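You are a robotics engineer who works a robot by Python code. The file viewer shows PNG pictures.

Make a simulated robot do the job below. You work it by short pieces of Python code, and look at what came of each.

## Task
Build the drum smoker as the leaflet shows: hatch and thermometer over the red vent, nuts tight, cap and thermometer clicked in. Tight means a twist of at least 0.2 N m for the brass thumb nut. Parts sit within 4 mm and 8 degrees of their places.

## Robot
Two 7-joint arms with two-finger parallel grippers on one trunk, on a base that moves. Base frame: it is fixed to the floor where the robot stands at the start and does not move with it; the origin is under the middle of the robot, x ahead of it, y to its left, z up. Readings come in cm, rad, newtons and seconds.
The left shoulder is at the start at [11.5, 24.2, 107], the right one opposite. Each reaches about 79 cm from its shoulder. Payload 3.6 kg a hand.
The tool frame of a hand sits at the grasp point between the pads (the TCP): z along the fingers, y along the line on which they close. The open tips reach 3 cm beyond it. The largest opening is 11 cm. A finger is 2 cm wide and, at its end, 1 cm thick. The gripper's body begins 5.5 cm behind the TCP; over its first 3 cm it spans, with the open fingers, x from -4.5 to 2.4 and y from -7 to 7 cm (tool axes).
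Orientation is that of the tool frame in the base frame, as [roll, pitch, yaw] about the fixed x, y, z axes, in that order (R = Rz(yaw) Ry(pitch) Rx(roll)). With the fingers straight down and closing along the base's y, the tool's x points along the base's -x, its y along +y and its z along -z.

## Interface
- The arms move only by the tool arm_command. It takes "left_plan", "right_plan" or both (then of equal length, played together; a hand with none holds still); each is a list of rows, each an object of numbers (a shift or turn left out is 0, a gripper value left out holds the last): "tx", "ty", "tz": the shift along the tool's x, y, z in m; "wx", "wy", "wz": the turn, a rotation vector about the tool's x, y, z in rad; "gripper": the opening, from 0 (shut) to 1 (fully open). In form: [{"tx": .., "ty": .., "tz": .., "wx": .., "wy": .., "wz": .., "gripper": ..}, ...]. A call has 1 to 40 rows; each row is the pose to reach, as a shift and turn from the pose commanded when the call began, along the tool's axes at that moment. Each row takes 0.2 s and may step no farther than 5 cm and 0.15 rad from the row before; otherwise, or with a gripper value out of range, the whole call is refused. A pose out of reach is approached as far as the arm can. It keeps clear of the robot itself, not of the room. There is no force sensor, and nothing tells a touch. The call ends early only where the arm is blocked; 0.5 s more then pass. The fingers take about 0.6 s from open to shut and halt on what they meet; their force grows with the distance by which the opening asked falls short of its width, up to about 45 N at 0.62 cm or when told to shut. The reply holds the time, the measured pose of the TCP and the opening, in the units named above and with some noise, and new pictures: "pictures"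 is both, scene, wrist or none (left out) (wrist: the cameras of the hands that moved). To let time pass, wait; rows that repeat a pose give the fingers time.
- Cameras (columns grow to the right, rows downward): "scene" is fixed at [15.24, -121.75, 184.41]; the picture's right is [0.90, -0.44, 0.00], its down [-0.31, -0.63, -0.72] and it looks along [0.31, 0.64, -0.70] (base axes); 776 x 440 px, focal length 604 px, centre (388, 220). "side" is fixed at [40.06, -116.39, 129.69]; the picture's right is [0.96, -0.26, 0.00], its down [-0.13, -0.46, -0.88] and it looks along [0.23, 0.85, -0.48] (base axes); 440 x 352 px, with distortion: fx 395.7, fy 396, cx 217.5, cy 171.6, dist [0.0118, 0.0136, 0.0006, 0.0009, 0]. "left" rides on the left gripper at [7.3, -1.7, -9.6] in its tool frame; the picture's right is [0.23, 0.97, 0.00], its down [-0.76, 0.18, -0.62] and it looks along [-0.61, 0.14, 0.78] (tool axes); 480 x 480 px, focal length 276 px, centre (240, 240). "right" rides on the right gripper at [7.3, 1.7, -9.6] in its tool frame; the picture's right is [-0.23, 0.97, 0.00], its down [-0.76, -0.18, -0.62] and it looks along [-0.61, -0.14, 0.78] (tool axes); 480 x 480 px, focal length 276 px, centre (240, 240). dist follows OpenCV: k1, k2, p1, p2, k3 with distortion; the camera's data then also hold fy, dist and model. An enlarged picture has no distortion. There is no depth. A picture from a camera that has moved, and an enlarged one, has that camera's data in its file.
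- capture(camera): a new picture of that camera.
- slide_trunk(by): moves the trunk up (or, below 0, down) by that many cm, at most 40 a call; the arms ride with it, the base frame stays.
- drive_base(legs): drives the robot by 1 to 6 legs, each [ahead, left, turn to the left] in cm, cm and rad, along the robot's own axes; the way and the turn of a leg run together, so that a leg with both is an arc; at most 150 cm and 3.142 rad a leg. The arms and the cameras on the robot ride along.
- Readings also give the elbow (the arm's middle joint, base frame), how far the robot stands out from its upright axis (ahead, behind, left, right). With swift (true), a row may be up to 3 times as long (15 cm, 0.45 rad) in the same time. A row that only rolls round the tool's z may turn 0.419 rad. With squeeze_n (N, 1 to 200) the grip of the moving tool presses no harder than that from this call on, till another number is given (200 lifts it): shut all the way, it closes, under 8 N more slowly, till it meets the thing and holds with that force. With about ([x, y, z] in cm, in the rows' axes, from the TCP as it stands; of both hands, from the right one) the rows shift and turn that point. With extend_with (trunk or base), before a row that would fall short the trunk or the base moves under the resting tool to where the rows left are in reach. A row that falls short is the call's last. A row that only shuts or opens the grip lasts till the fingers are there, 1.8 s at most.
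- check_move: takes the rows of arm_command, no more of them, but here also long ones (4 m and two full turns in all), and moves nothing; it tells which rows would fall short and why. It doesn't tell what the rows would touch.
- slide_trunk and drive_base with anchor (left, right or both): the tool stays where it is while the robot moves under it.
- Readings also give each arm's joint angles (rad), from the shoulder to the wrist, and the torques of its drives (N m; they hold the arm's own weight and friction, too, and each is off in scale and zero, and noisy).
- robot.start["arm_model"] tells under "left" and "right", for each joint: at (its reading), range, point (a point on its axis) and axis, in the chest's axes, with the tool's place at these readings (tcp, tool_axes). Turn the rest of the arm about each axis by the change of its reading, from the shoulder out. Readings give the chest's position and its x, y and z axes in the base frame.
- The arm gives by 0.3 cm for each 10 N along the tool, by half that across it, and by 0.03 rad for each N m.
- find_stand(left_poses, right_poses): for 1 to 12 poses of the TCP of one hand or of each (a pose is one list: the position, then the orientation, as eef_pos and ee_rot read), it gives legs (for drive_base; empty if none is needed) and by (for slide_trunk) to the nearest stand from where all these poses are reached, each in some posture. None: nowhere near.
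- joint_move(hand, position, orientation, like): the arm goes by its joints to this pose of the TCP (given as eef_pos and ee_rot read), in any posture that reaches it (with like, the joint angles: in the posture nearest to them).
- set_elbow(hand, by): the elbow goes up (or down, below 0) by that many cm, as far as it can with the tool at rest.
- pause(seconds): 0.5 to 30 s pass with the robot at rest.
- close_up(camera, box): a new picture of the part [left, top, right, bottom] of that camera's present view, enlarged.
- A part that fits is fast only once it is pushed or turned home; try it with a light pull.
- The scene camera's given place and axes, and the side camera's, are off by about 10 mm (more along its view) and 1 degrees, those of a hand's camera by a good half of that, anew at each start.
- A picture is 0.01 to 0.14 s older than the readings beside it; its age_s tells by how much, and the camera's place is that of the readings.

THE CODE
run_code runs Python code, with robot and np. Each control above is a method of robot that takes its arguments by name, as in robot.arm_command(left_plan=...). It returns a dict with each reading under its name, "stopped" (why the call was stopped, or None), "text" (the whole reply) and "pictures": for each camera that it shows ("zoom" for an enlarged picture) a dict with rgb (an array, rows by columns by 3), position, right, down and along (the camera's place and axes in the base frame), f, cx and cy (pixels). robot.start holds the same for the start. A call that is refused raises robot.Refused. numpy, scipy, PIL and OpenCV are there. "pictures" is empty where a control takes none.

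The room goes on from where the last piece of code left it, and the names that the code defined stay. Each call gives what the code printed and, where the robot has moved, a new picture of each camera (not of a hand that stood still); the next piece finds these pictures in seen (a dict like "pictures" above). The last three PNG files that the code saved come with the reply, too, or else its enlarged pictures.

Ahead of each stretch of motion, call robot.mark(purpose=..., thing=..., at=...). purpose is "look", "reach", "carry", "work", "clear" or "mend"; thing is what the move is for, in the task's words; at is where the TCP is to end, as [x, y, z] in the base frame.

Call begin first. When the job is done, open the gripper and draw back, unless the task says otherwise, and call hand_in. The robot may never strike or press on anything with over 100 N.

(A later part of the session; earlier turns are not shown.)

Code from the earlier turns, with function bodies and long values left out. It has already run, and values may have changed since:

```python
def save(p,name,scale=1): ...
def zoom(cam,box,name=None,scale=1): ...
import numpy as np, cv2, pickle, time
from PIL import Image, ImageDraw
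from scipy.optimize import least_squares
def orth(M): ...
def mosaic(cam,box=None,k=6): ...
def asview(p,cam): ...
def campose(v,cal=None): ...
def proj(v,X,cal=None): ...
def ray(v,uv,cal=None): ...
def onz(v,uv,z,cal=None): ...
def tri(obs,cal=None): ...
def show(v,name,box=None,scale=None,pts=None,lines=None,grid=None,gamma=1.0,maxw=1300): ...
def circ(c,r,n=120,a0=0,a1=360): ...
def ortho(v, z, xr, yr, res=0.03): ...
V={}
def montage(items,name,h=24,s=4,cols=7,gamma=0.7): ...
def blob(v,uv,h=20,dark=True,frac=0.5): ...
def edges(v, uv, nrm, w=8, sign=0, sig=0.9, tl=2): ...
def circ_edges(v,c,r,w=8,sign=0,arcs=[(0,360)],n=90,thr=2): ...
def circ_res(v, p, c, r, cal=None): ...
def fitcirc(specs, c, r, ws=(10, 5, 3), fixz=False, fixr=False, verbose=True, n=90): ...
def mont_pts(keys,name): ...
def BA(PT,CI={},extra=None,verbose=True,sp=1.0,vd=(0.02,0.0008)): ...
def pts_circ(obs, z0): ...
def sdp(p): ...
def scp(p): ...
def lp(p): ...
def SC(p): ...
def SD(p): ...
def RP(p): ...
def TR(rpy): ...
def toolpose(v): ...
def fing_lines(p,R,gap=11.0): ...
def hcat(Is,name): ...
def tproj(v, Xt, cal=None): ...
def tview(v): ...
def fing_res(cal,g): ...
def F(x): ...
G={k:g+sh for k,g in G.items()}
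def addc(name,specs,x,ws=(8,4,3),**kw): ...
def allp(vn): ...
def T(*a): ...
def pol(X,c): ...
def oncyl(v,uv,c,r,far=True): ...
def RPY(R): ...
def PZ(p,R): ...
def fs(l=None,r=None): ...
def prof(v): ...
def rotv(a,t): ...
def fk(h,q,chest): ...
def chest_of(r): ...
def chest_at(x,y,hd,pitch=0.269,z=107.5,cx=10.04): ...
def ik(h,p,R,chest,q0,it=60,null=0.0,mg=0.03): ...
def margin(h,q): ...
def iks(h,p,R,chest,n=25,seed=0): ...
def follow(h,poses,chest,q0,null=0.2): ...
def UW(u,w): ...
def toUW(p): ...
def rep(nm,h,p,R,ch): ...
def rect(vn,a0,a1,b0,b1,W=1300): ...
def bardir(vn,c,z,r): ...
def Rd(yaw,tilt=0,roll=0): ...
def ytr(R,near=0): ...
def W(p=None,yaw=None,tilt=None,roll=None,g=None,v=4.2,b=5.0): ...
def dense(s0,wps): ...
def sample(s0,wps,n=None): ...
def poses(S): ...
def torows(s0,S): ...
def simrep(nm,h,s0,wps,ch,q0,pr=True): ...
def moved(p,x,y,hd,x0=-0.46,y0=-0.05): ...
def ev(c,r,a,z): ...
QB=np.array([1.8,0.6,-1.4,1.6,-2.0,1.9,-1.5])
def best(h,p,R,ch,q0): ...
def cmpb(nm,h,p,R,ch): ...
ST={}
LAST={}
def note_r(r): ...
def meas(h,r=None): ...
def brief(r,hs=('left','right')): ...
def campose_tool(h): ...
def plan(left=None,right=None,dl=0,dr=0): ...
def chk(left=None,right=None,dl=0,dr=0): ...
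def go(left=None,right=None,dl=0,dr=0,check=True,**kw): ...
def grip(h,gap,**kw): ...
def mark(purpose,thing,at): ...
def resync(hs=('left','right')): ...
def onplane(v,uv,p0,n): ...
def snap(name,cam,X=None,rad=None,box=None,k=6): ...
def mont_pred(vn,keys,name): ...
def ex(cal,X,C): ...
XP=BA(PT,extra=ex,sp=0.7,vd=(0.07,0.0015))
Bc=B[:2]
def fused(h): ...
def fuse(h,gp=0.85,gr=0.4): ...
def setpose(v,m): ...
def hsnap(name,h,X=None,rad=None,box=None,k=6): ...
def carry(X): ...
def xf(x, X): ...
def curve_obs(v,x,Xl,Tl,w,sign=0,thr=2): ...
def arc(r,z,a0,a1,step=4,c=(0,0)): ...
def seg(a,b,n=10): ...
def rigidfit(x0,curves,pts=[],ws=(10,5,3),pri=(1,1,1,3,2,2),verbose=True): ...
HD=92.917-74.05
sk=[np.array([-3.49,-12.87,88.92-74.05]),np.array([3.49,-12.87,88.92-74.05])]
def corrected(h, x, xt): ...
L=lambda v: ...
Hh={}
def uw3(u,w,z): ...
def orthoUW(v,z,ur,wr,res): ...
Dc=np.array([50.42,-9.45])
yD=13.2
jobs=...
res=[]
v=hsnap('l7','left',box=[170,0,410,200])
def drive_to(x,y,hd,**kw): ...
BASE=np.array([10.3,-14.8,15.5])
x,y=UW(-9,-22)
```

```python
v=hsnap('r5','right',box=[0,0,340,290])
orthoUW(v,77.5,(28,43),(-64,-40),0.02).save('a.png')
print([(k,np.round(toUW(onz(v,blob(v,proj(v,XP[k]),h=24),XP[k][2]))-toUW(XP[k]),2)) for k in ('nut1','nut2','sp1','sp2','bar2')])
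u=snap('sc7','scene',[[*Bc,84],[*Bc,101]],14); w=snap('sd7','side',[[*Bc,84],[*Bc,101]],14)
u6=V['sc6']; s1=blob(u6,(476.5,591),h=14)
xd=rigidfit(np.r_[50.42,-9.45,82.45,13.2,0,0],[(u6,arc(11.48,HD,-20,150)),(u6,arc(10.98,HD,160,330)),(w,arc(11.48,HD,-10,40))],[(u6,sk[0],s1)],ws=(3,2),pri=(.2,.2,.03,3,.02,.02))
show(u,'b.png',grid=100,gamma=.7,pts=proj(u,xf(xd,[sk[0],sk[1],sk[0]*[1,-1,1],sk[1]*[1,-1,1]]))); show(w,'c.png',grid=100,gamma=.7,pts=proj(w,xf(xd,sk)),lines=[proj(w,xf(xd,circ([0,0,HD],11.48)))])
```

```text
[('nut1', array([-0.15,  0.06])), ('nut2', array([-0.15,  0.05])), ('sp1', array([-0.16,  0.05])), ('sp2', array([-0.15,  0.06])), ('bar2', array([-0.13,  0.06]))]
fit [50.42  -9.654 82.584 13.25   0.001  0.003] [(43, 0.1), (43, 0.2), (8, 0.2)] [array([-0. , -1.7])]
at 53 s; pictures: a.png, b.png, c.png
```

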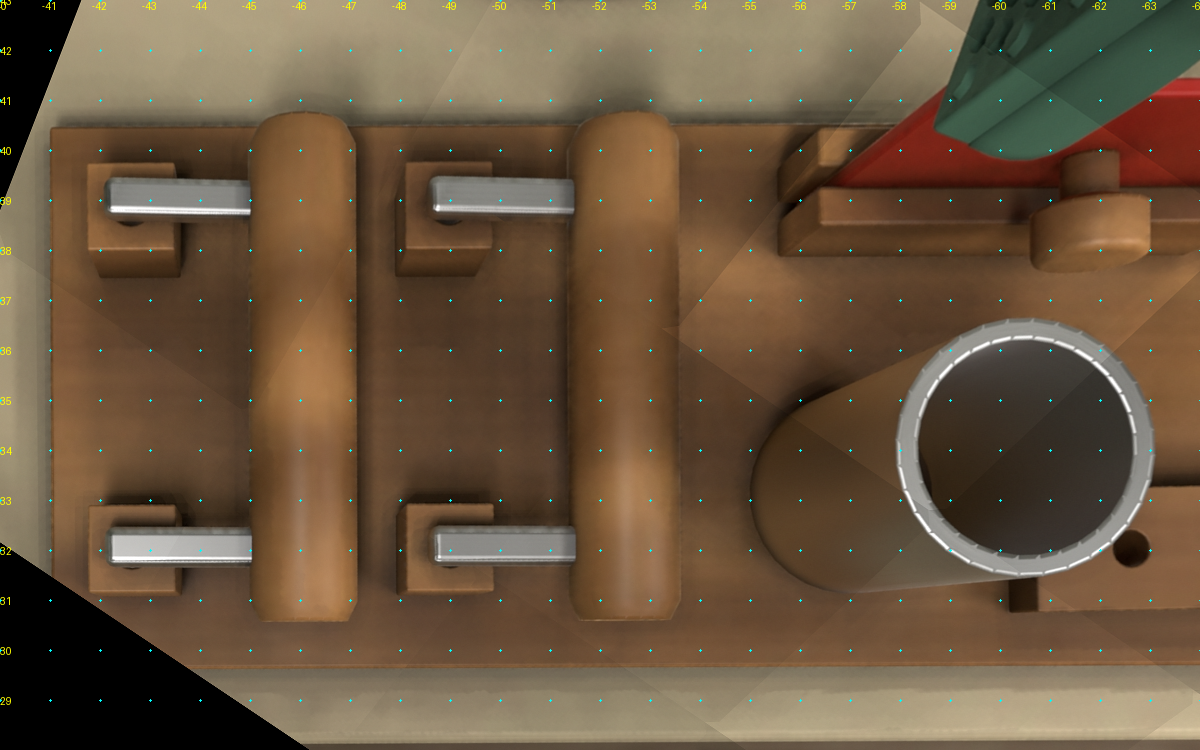

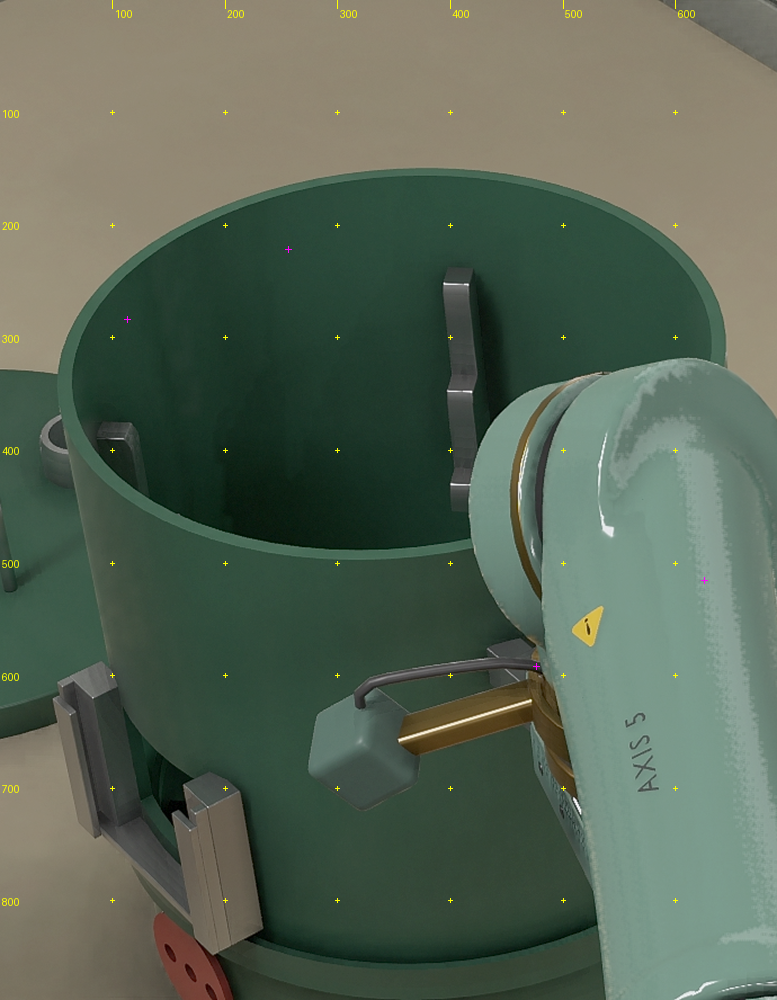

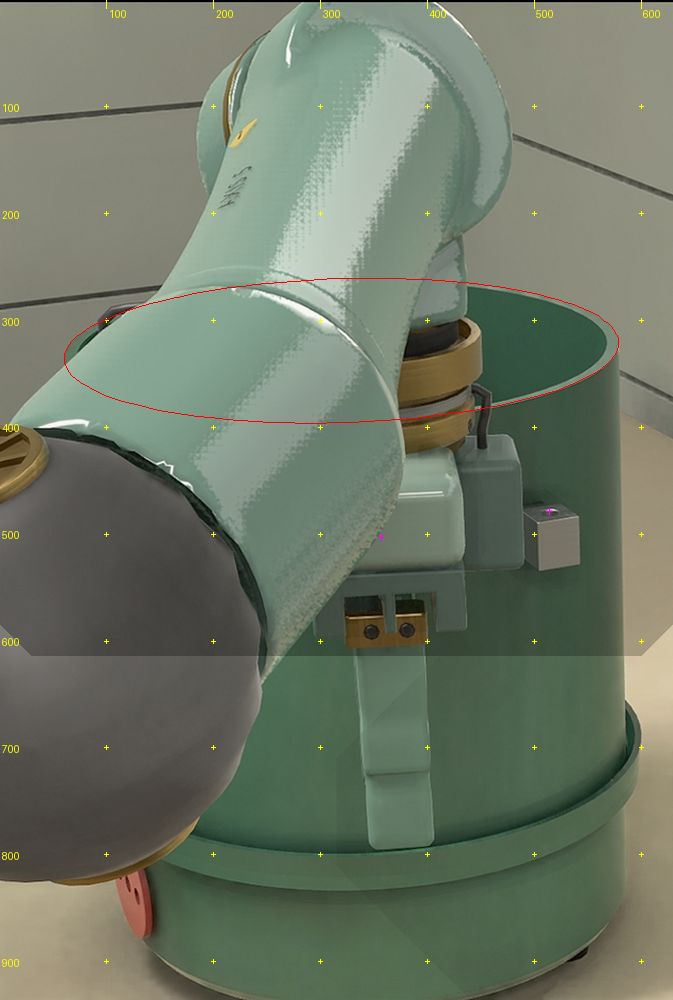

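```python
xD=np.r_[50.42,-9.6,82.52,13.25,0,0]
g=uw3(35.62,-46.07,78.7)
mark('reach','side handle',g)
r=go(right=[W(g+[0,0,7],yaw=15.8,tilt=0,roll=0,g=3.8,v=3.5,b=3),W(g,v=2)])
m=fuse('right')
r=grip('right',0); mg_=fuse('right',gr=0.2)
t=xf(xD,[0,-16.37,102.4-82.52])
mark('carry','side handle',t-[0,0,3.1])
r=go(right=[W(ST['right'][:3]+[0,0,4],v=1.5,b=1),W([g[0]+2,g[1]+1,103],v=4,b=6),W(t,yaw=13.25,v=2.5)])
m=fuse('right')
v=hsnap('r6','right',box=[180,20,420,300]); show(v,'a.png',grid=100,gamma=.7,pts=proj(v,xf(xD,sk)))
w=snap('sd8','side',xf(xD,sk),6); u=snap('sc8','scene',xf(xD,sk),6)
show(w,'b.png',grid=50,gamma=.7,pts=proj(w,xf(xD,sk))); show(u,'c.png',grid=50,gamma=.7,pts=proj(u,xf(xD,sk)))
```

```text
10 rows
t 55.1 stopped None base [-2.56, -23.72, 0.454] chest [6.25, -19.39, 107.28] [0.2411, 0.1176, 0.9633] trunk [-18.6, 57.8]
  right meas [ 46.83 -34.79  78.75  15.79   0.06   0.03   3.86] cmd [ 46.67 -34.83  78.7   15.8    0.     0.     3.8 ] 
     q [1.939, 1.3, -2.028, 2.295, -2.244, 1.524, -2.386] tq [8.84, -0.32, 4.85, 2.29, -0.16, 0.07, -0.08] elb [41.45, -61.73, 106.62]
  !! right joints allow a turn about the tool's z of [5.411, -0.698]
right fused [ 46.79 -34.83  78.64  15.79   0.1    0.02] diff [ 0.12  0.01 -0.06 -0.01  0.1   0.02]
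t 55.7 stopped None base [-2.56, -23.72, 0.454] chest [6.25, -19.39, 107.28] [0.2412, 0.1176, 0.9633] trunk [-18.6, 57.8]
  right meas [ 46.85 -34.83  78.85  15.79   0.06   0.15   2.05] cmd [ 46.77 -34.83  78.65  15.8    0.04   0.01   0.  ] 
     q [1.941, 1.302, -2.028, 2.297, -2.244, 1.525, -2.389] tq [8.42, -0.27, 5.0, 1.76, -0.13, 0.08, -0.06] elb [41.1, -61.81, 106.56]
  !! right joints allow a turn about the tool's z of [5.411, -0.698]
right fused [ 46.78 -34.84  78.77  15.75   0.12   0.07] diff [ 0.01 -0.01  0.12 -0.05  0.08  0.06]
14 rows
t 58.8 stopped None base [-2.56, -23.72, 0.454] chest [6.3, -19.47, 107.54] [0.2389, 0.1165, 0.964] trunk [-18.6, 57.8]
  right meas [ 54.06 -25.57 102.47  13.38  -0.29   0.03   2.05] cmd [ 54.17 -25.53 102.4   13.25   0.06   0.02   0.  ] 
     q [2.332, 0.92, -1.744, 1.831, -1.951, 2.119, -2.74] tq [12.42, -2.2, 6.26, -0.85, -0.14, -0.02, 0.0] elb [45.45, -52.7, 116.26]
  !! right joints allow a turn about the tool's z of [6.109, -0.175]
right fused [ 54.05 -25.57 102.49  13.34  -0.24   0.02] diff [-0.12 -0.04  0.09  0.09 -0.3  -0.  ]
at 59 s; pictures: scene, right, side, a.png, b.png, c.png
```

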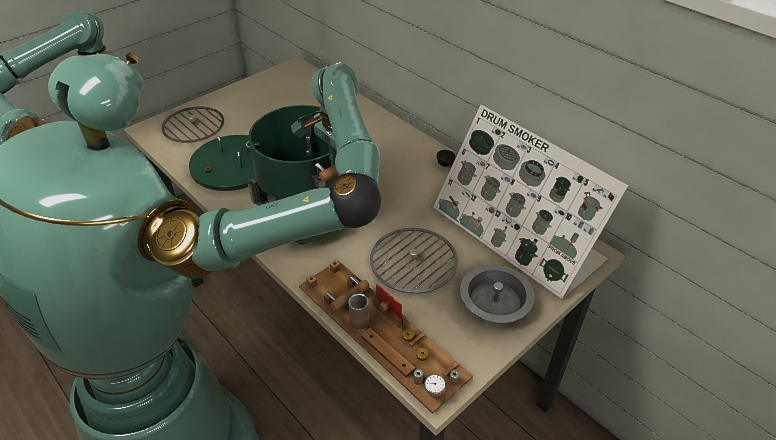

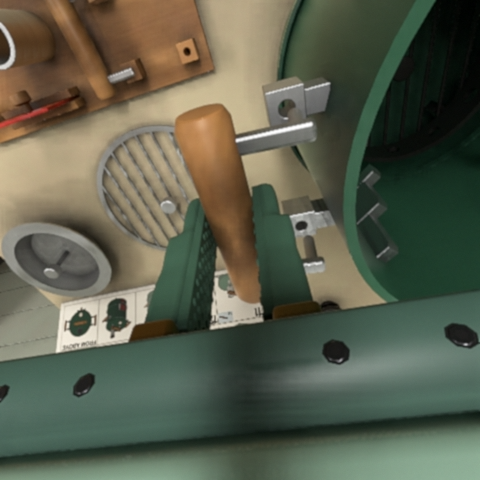

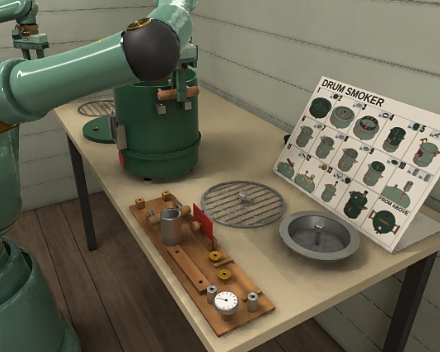

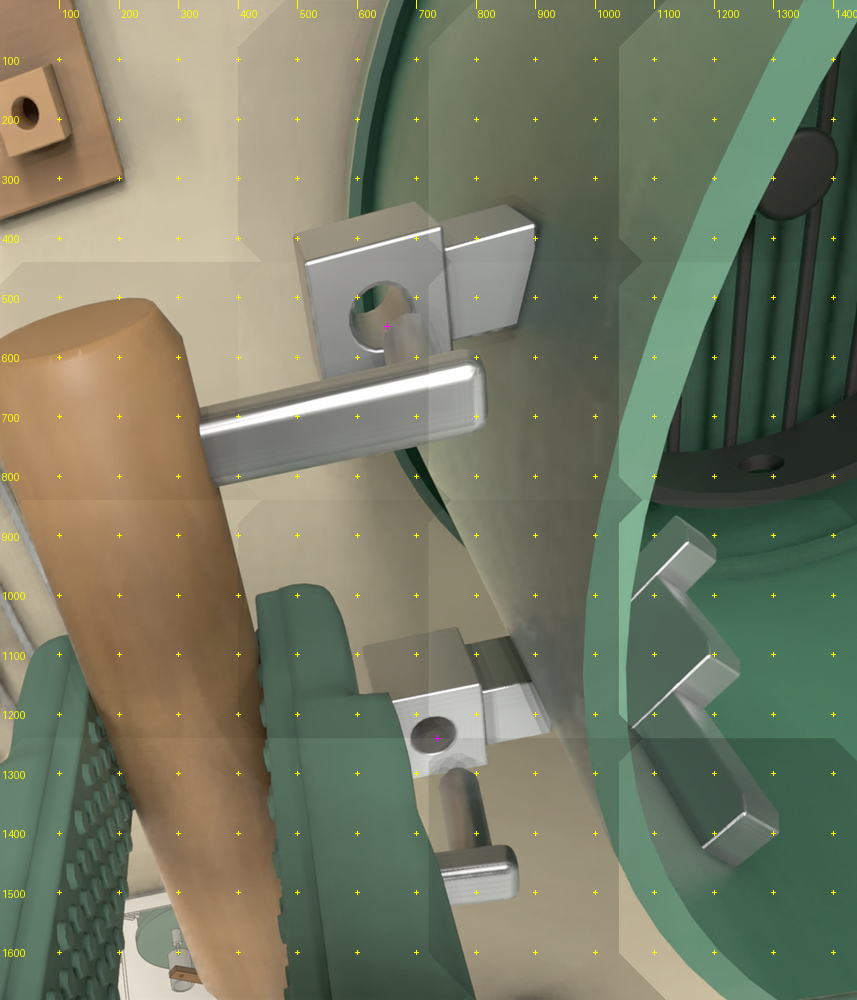

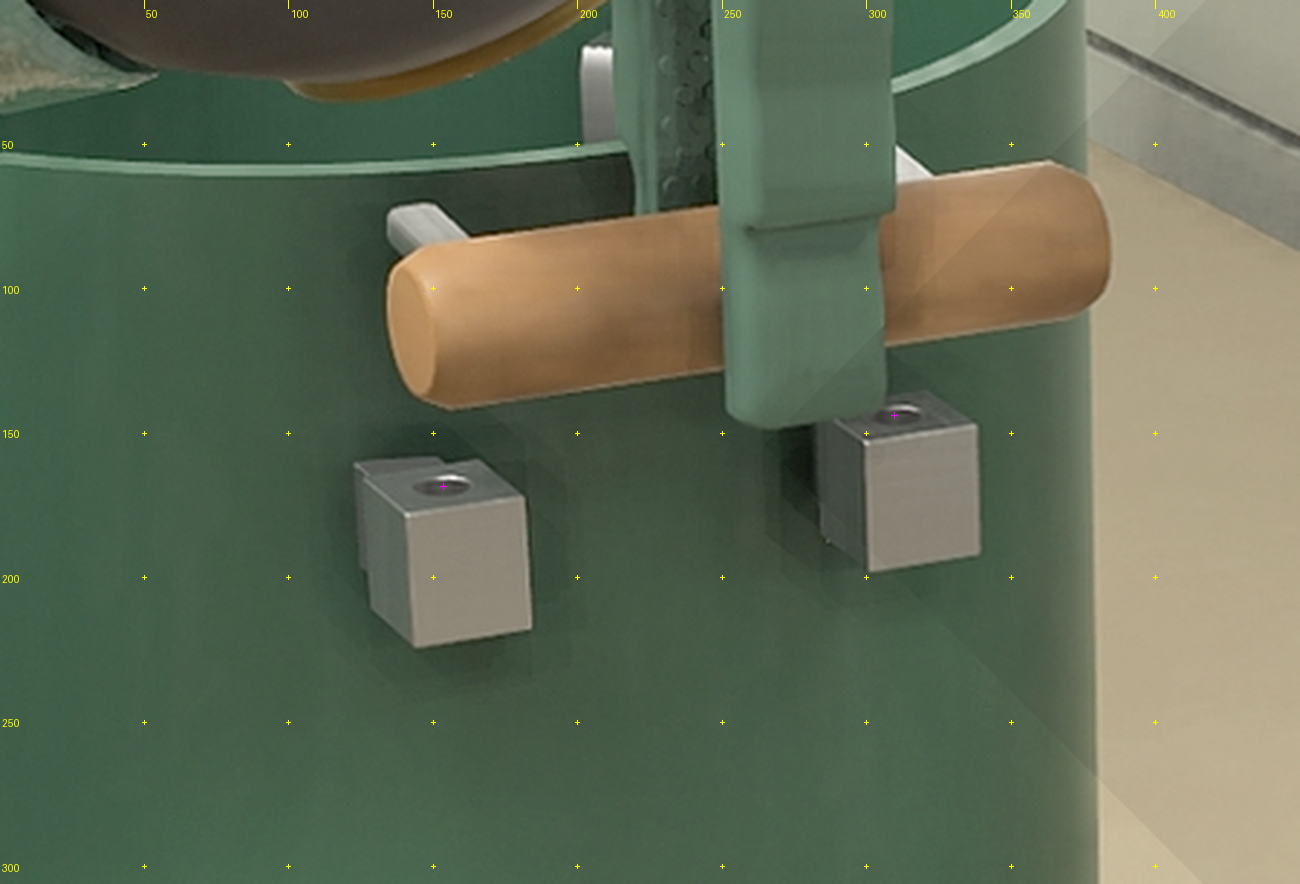

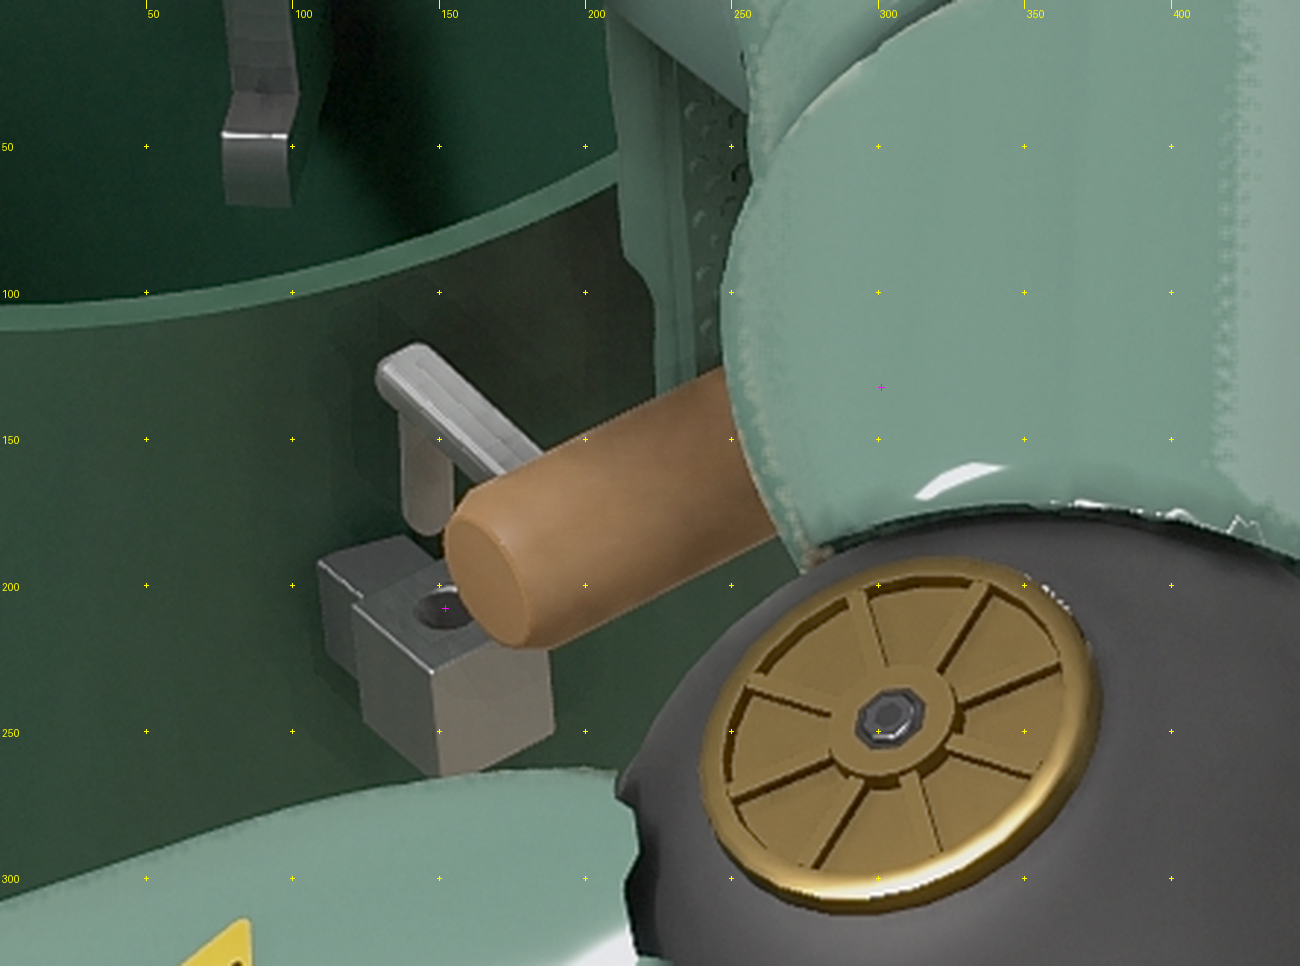

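```python
v=V['r6']
I1=show(v,None,box=[560,440,830,740],scale=2.6,grid=20,gamma=1.0); I2=show(v,None,box=[660,1180,890,1530],scale=2.6,grid=20,gamma=.8); hcat([I1,I2],'a.png')
show(V['sc8'],'b.png',box=[105,105,205,235],grid=10,gamma=.7)
```

```text
at 59 s; pictures: a.png, b.png
```

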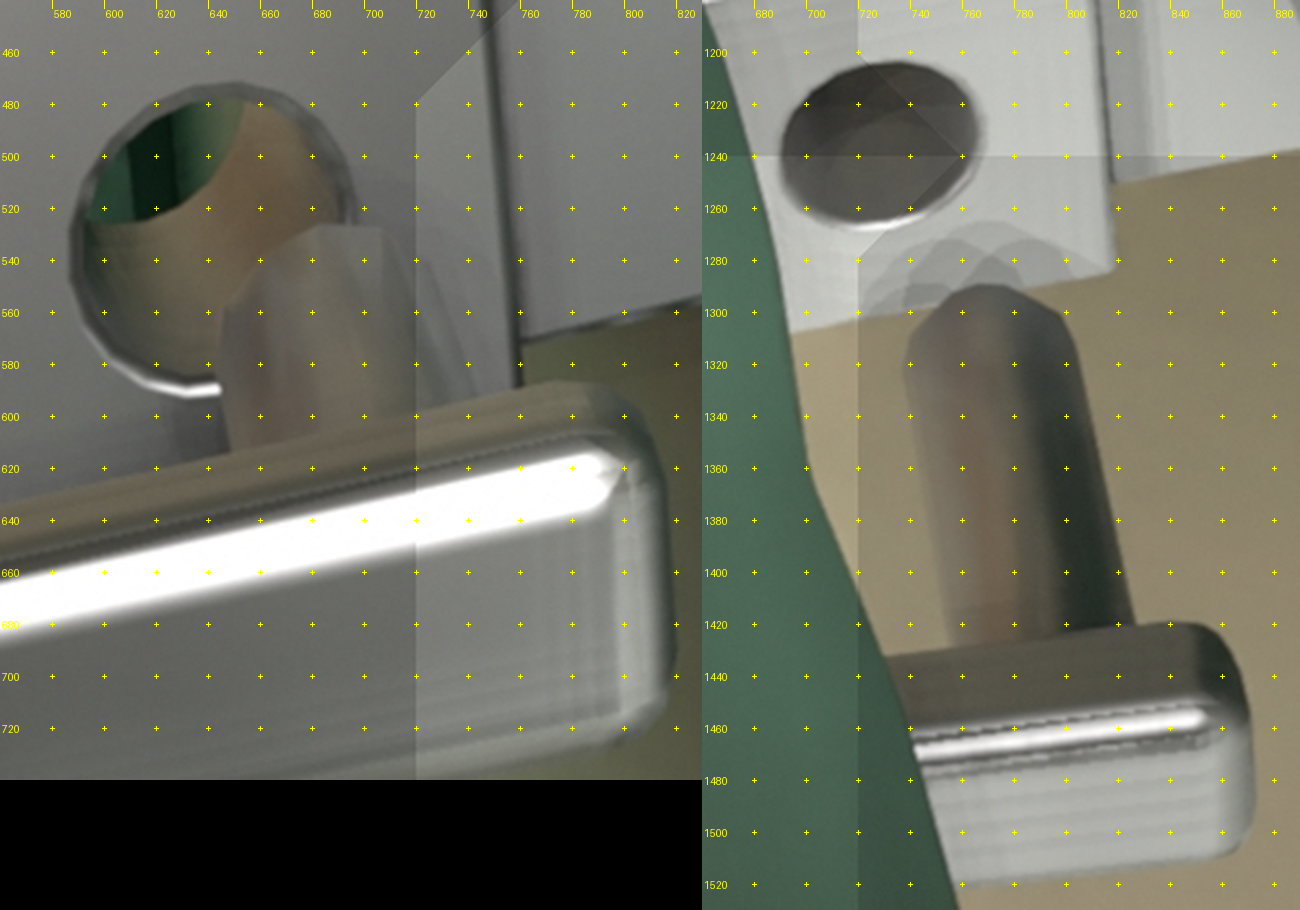

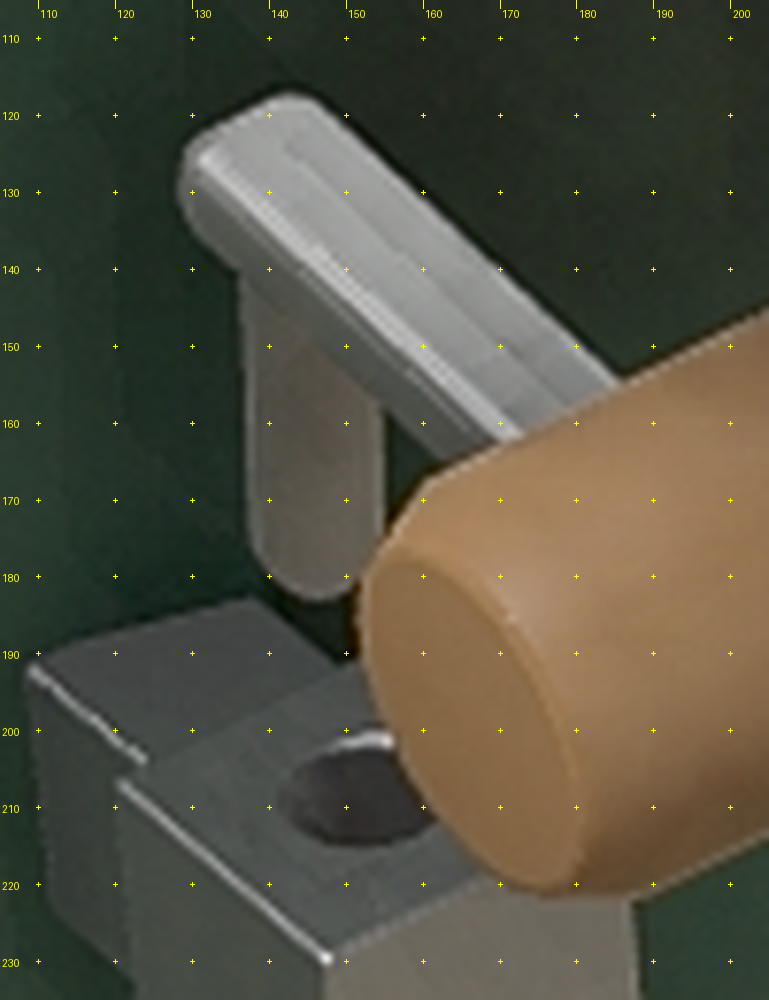

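```python
def align(v,obs,sp=0.07,sr=0.0015):
    # tie a hand view to known points
    def F(d):
        v['d']=d; return np.r_[np.concatenate([proj(v,X)-uv for X,uv in obs])/1.0,d[:3]/sp,d[3:]/sr]
    s=least_squares(F,np.zeros(6)); v['d']=s.x; print('align',s.x[:3],s.x[3:]*1000,s.fun[:2*len(obs)])
hn,e=T('sc8',(152.7,207.4),'sd8',(152.8,168)); print(hn,e,xf(xD,sk[0]))
hn,e=T('sc8',(152.7,207.4),'sd8',(152.8,168),'r6',(641.5,532)); print(hn,e)
hf,e=T('sd8',(310.7,143.2),'r6',(729,1236)); print(hf,e,xf(xD,sk[1]))
v=V['r6']; zs=97.36
hn=onz(v,np.array([641.5,532]),zs); hf=onz(v,np.array([729,1236.]),zs); print('holes',hn,hf,np.linalg.norm(hn-hf),np.degrees(np.arctan2(*(hf-hn)[[1,0]])))
pn,e=T('sc8',(146,174),'r6',(694,576)); print('pin',pn,e)
for z in (98.5,98.7,98.9,99.1):
    a=onz(v,np.array([694,576.]),z); b=onz(v,np.array([771,1322.]),z); print(z,toUW(a-hn),toUW(b-hf),np.linalg.norm(a-b))
an,e=T('sc8',(136,121),'r6',(808,667),'sd8',(141,71.5)); print('arm end',an,e,toUW(an-hn))
print(toUW(m[:3]-(hn+hf)/2))
```

```text
[ 49.963 -22.96   97.427] [0.019 0.019] [ 49.973 -22.927  97.39 ]
[ 49.912 -23.022  97.454] [0.059 0.029 0.078]
[ 56.756 -21.401  97.412] [0.054 0.054] [ 56.767 -21.327  97.39 ]
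holes [ 49.853 -23.011  97.36 ] [ 56.727 -21.398  97.36 ] 7.060628896190624 13.208012440168963
pin [ 49.818 -22.891  99.031] [0.054 0.054]
98.5 [0.104 0.211] [0.312 0.17 ] 7.269807798603007
98.7 [0.045 0.186] [0.141 0.15 ] 7.158367142148137
98.9 [-0.015  0.161] [-0.03  0.13] 7.04692648569326
99.1 [-0.074  0.136] [-0.201  0.11 ] 6.935485829238397
arm end [ 49.747 -22.603 101.359] [0.044 0.053 0.009] [0.007 0.421]
[-0.169 -3.447]
at 59 s; pictures: none, as the robot has not moved
```

```python
p=m[:3]+uw3(0.03,-0.13,0)
r=go(right=[W(p-[0,0,1.0],v=0.9,b=0.3),W(p-[0,0,2.0],v=0.6)])
m2=fused('right'); print(m2,toUW(m2[:3]-p))
v=hsnap('r7','right',box=[260,90,340,290]); show(v,'a.png',gamma=.8)
```

```text
4 rows
t 59.9 stopped None base [-2.56, -23.72, 0.454] chest [6.3, -19.48, 107.54] [0.2389, 0.1164, 0.964] trunk [-18.6, 57.8]
  right meas [ 54.06 -25.69 100.37  13.38  -0.17   0.03   2.05] cmd [ 54.12 -25.69 100.49  13.29  -0.06   0.02   0.  ] 
     q [2.286, 0.939, -1.744, 1.862, -1.962, 2.07, -2.704] tq [12.78, -2.39, 5.94, -0.91, -0.1, -0.01, -0.08] elb [45.89, -53.2, 115.36]
  !! right joints allow a turn about the tool's z of [6.109, -0.349]
[ 54.125 -25.723 100.4    13.415  -0.166   0.026] [-0.001 -0.037]
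at 60 s; pictures: scene, right, side, a.png
```

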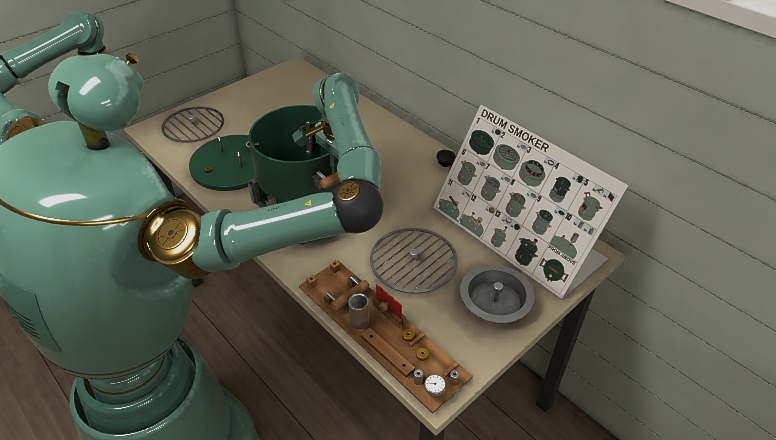

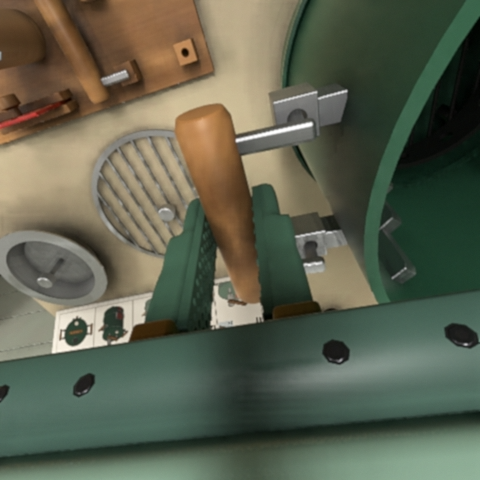

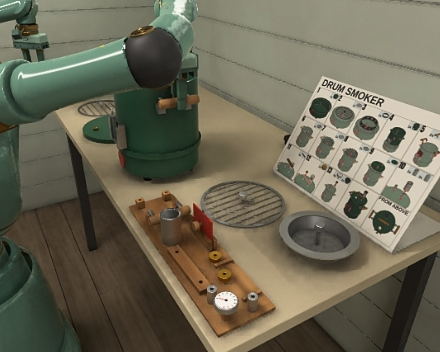

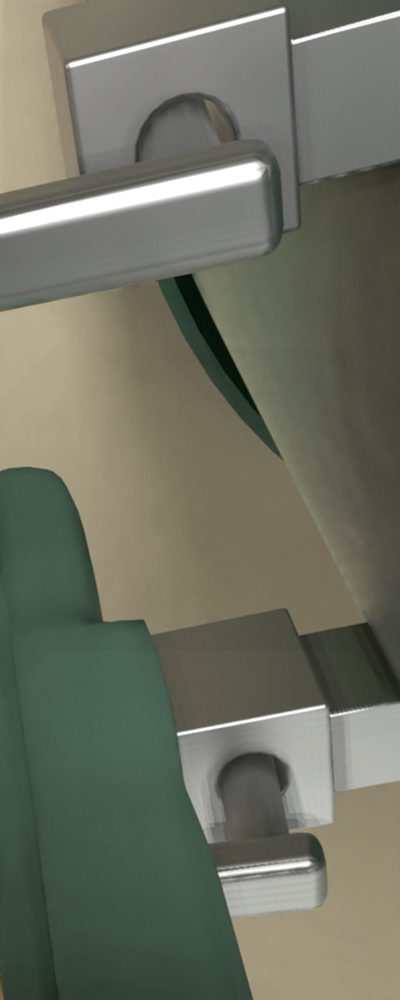

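```python
p2=ST['right'][:3]+uw3(0,0.03,0); p2[2]=99.1
r=go(right=[W(p2,v=0.7)]); m=fused('right'); print(m)
mark('clear','side handle',p2+[0,0,5])
r=grip('right',3.4)
g=uw3(35.62,-52.55,78.7)
mark('reach','side handle',g)
r=go(right=[W(p2+[0,0,5],v=2.5,b=1.5),W(uw3(40,-49,103.5),b=5),W(g+[0,0,10],yaw=15.7,tilt=0,roll=0,v=4,b=4),W(g+[0,0,4.5],v=3)])
m=fuse('right')
v=hsnap('r8','right',box=[100,0,380,290],k=4)
orthoUW(v,77.5,(28,43),(-64,-44),0.02).save('a.png')
w=snap('sd9','side',xf(xD,sk),6); show(w,'b.png',gamma=.7,grid=50)
```

```text
3 rows
t 60.8 stopped None base [-2.56, -23.72, 0.454] chest [6.27, -19.47, 107.56] [0.2385, 0.1164, 0.9641] trunk [-18.6, 57.8]
  right meas [ 54.07 -25.75  99.28  13.27   0.06   0.26   2.05] cmd [ 54.11 -25.66  99.1   13.29  -0.06   0.02   0.  ] 
     q [2.257, 0.948, -1.74, 1.88, -1.97, 2.037, -2.677] tq [10.6, -3.36, 4.76, 0.48, 0.51, 0.28, -0.09] elb [46.13, -53.39, 114.99]
  !! right joints allow a turn about the tool's z of [6.109, -0.349]
[ 54.108 -25.683  99.179  13.26    0.082   0.215]
t 61.7 stopped None base [-2.57, -23.72, 0.454] chest [6.29, -19.48, 107.54] [0.2388, 0.1164, 0.9641] trunk [-18.6, 57.8]
  right meas [ 54.02 -25.74  99.08  13.27   0.06   0.26   3.44] cmd [ 54.11 -25.66  99.1   13.29  -0.06   0.02   3.4 ] 
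     q [2.253, 0.949, -1.74, 1.885, -1.97, 2.033, -2.67] tq [13.2, -3.0, 6.09, -0.9, -0.07, 0.04, -0.12] elb [46.11, -53.28, 114.56]
  !! right joints allow a turn about the tool's z of [6.109, -0.349]
14 rows
t 64.8 stopped None base [-2.56, -23.72, 0.454] chest [6.29, -19.49, 107.55] [0.2388, 0.1163, 0.9641] trunk [-18.6, 57.8]
  right meas [ 48.61 -41.    83.14  15.56  -0.11   0.03   3.44] cmd [ 48.4  -41.08  83.2   15.7    0.     0.     3.4 ] 
     q [2.086, 1.536, -2.005, 2.279, -2.208, 1.71, -2.733] tq [6.88, -2.19, 5.49, 1.63, -0.12, -0.01, -0.08] elb [35.68, -66.4, 106.64]
  !! right joints allow a turn about the tool's z of [5.585, -0.175]
right fused [ 48.63 -41.04  83.09  15.58  -0.09   0.01] diff [ 0.22  0.03 -0.11 -0.12 -0.09  0.01]
at 65 s; pictures: scene, right, side, a.png, b.png
```

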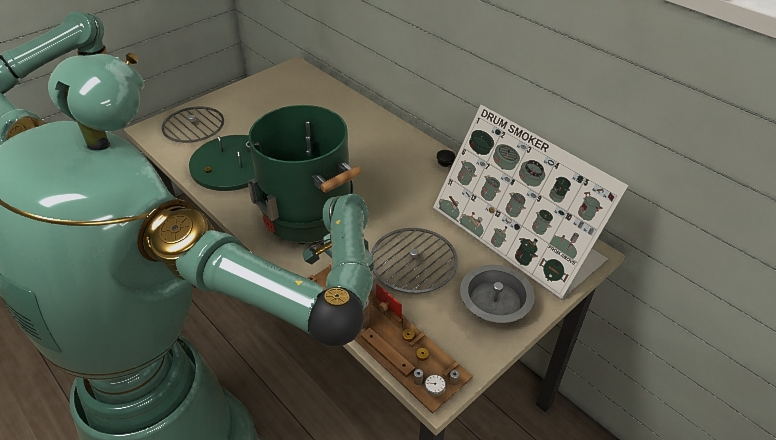

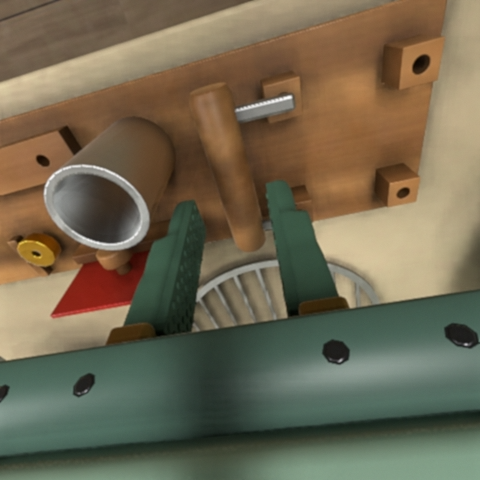

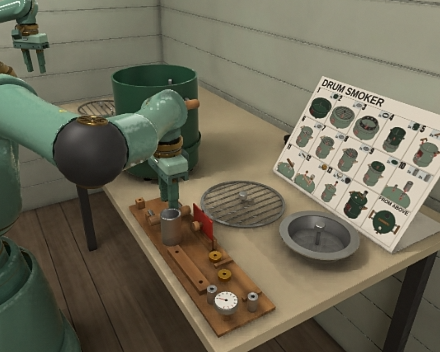

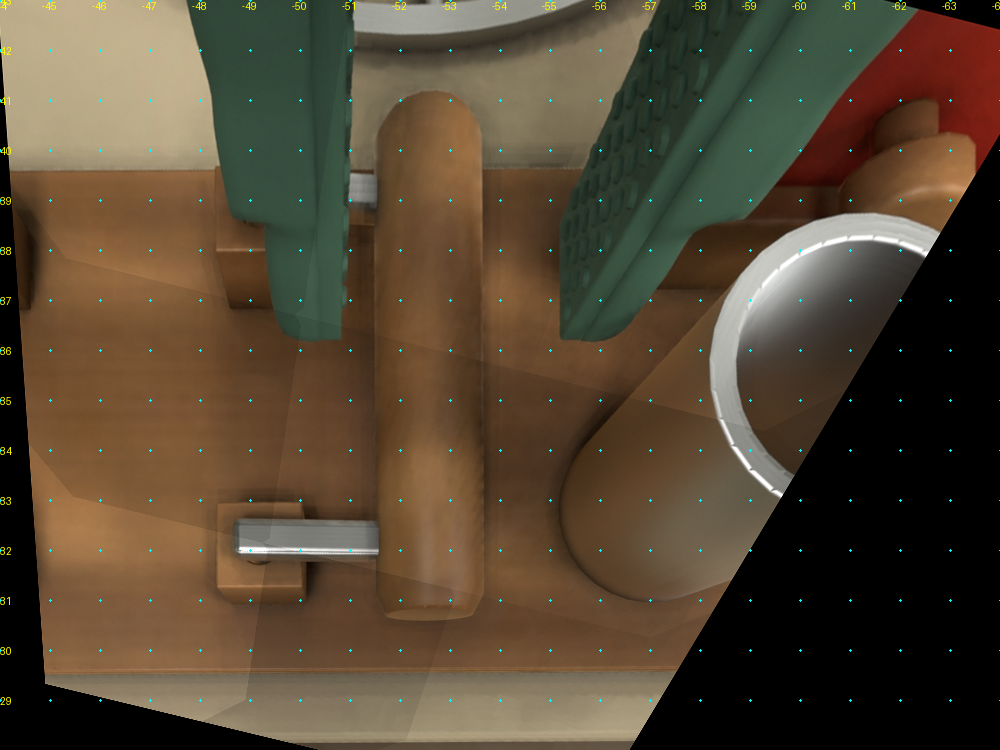

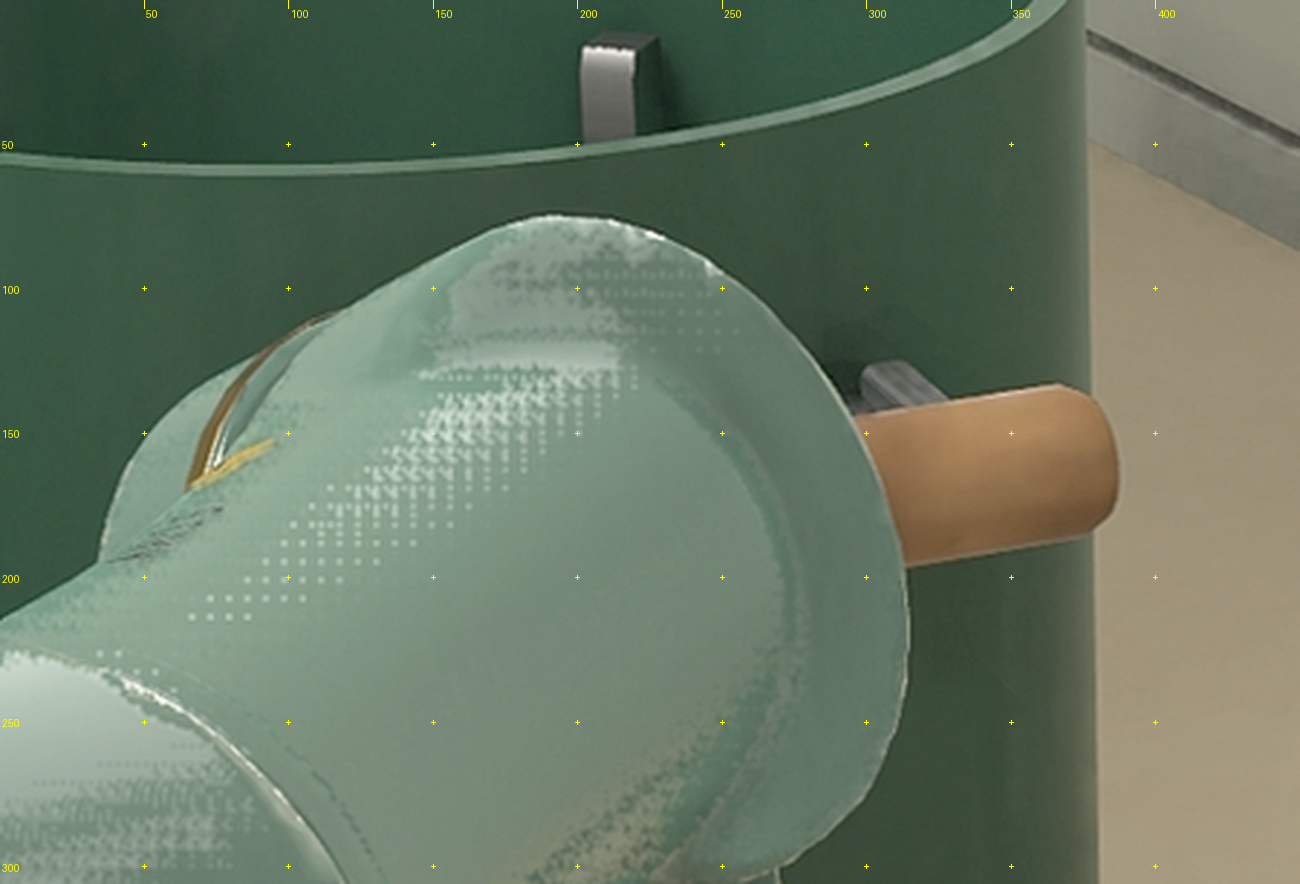

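```python
skL=[sk[0]*[1,-1,1],sk[1]*[1,-1,1]]
t=xf(xD,[0,16.45,102.3-82.52])
wl=[W(g+[0,0,4],v=1.5,b=1),W([g[0]-1,g[1],107],yaw=-25,v=4.2,b=7),W([47,-14,108.5],yaw=-110,b=8),W([t[0],t[1],108],yaw=-166.75,b=3),W(t,v=2.5)]
ok=chk(right=[W(g)]+wl)
if ok:
    r=go(right=[W(g,yaw=15.7,tilt=0,roll=0,v=2)])
    r=grip('right',0); mg_=fuse('right',gr=0.2)
    mark('carry','side handle',t-[0,0,3.1])
    wl[0]['p']=ST['right'][:3]+[0,0,4]
    r=go(right=wl)
    m=fuse('right')
    v=hsnap('r9','right',box=[180,20,420,300]); show(v,'a.png',grid=100,gamma=.7,pts=proj(v,xf(xD,skL)))
    I1=show(v,None,box=[560,440,830,740],scale=2.6,grid=20,gamma=1.0); I2=show(v,None,box=[660,1180,890,1530],scale=2.6,grid=20,gamma=.8); hcat([I1,I2],'b.png')
```

```text
33 rows: every row is in reach
5 rows
t 66.2 stopped None base [-2.56, -23.72, 0.454] chest [6.29, -19.48, 107.55] [0.2388, 0.1163, 0.9641] trunk [-18.8, 57.5]
  right meas [ 48.16 -41.    78.78  15.56  -0.11   0.03   3.44] cmd [ 48.4  -41.08  78.7   15.7    0.     0.     3.4 ] 
     q [1.976, 1.503, -2.058, 2.25, -2.239, 1.539, -2.637] tq [6.45, -1.65, 5.0, 1.82, -0.12, -0.02, -0.06] elb [36.7, -66.03, 106.1]
  !! right joints allow a turn about the tool's z of [5.585, -0.349]
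t 66.7 stopped None base [-2.56, -23.72, 0.454] chest [6.28, -19.47, 107.55] [0.2387, 0.1164, 0.9641] trunk [-18.8, 57.5]
  right meas [ 48.17 -41.04  78.77  15.56  -0.11   0.15   2.06] cmd [ 48.4  -41.08  78.7   15.7    0.     0.     0.  ] 
     q [1.974, 1.504, -2.058, 2.25, -2.239, 1.538, -2.639] tq [6.52, -0.65, 4.5, 2.11, -0.05, 0.23, -0.09] elb [36.69, -66.42, 106.43]
  !! right joints allow a turn about the tool's z of [5.585, -0.349]
right fused [ 48.3  -41.13  78.69  15.59  -0.03   0.11] diff [-0.1  -0.05 -0.01 -0.11 -0.03  0.11]
32 rows
t 73.5 stopped None base [-2.56, -23.72, 0.454] chest [6.38, -19.3, 107.23] [0.242, 0.1182, 0.963] trunk [-18.8, 57.5]
  right meas [  46.38    6.47  102.27 -166.76   -0.11    0.03    2.01] cmd [  46.65    6.41  102.3  -166.75   -0.01    0.02    0.  ] 
     q [2.051, -0.122, -1.361, 0.932, -2.374, 2.327, 0.445] tq [17.17, 1.55, 5.03, 0.78, -0.16, -0.04, -0.03] elb [42.61, -21.15, 113.81]
  !! right joints allow a turn about the tool's z of [2.793, -3.491]
right fused [  46.41    6.46  102.27 -166.7    -0.09    0.01] diff [-0.24  0.05 -0.03  0.05 -0.08 -0.01]
at 73 s; pictures: scene, right, side, a.png, b.png
```

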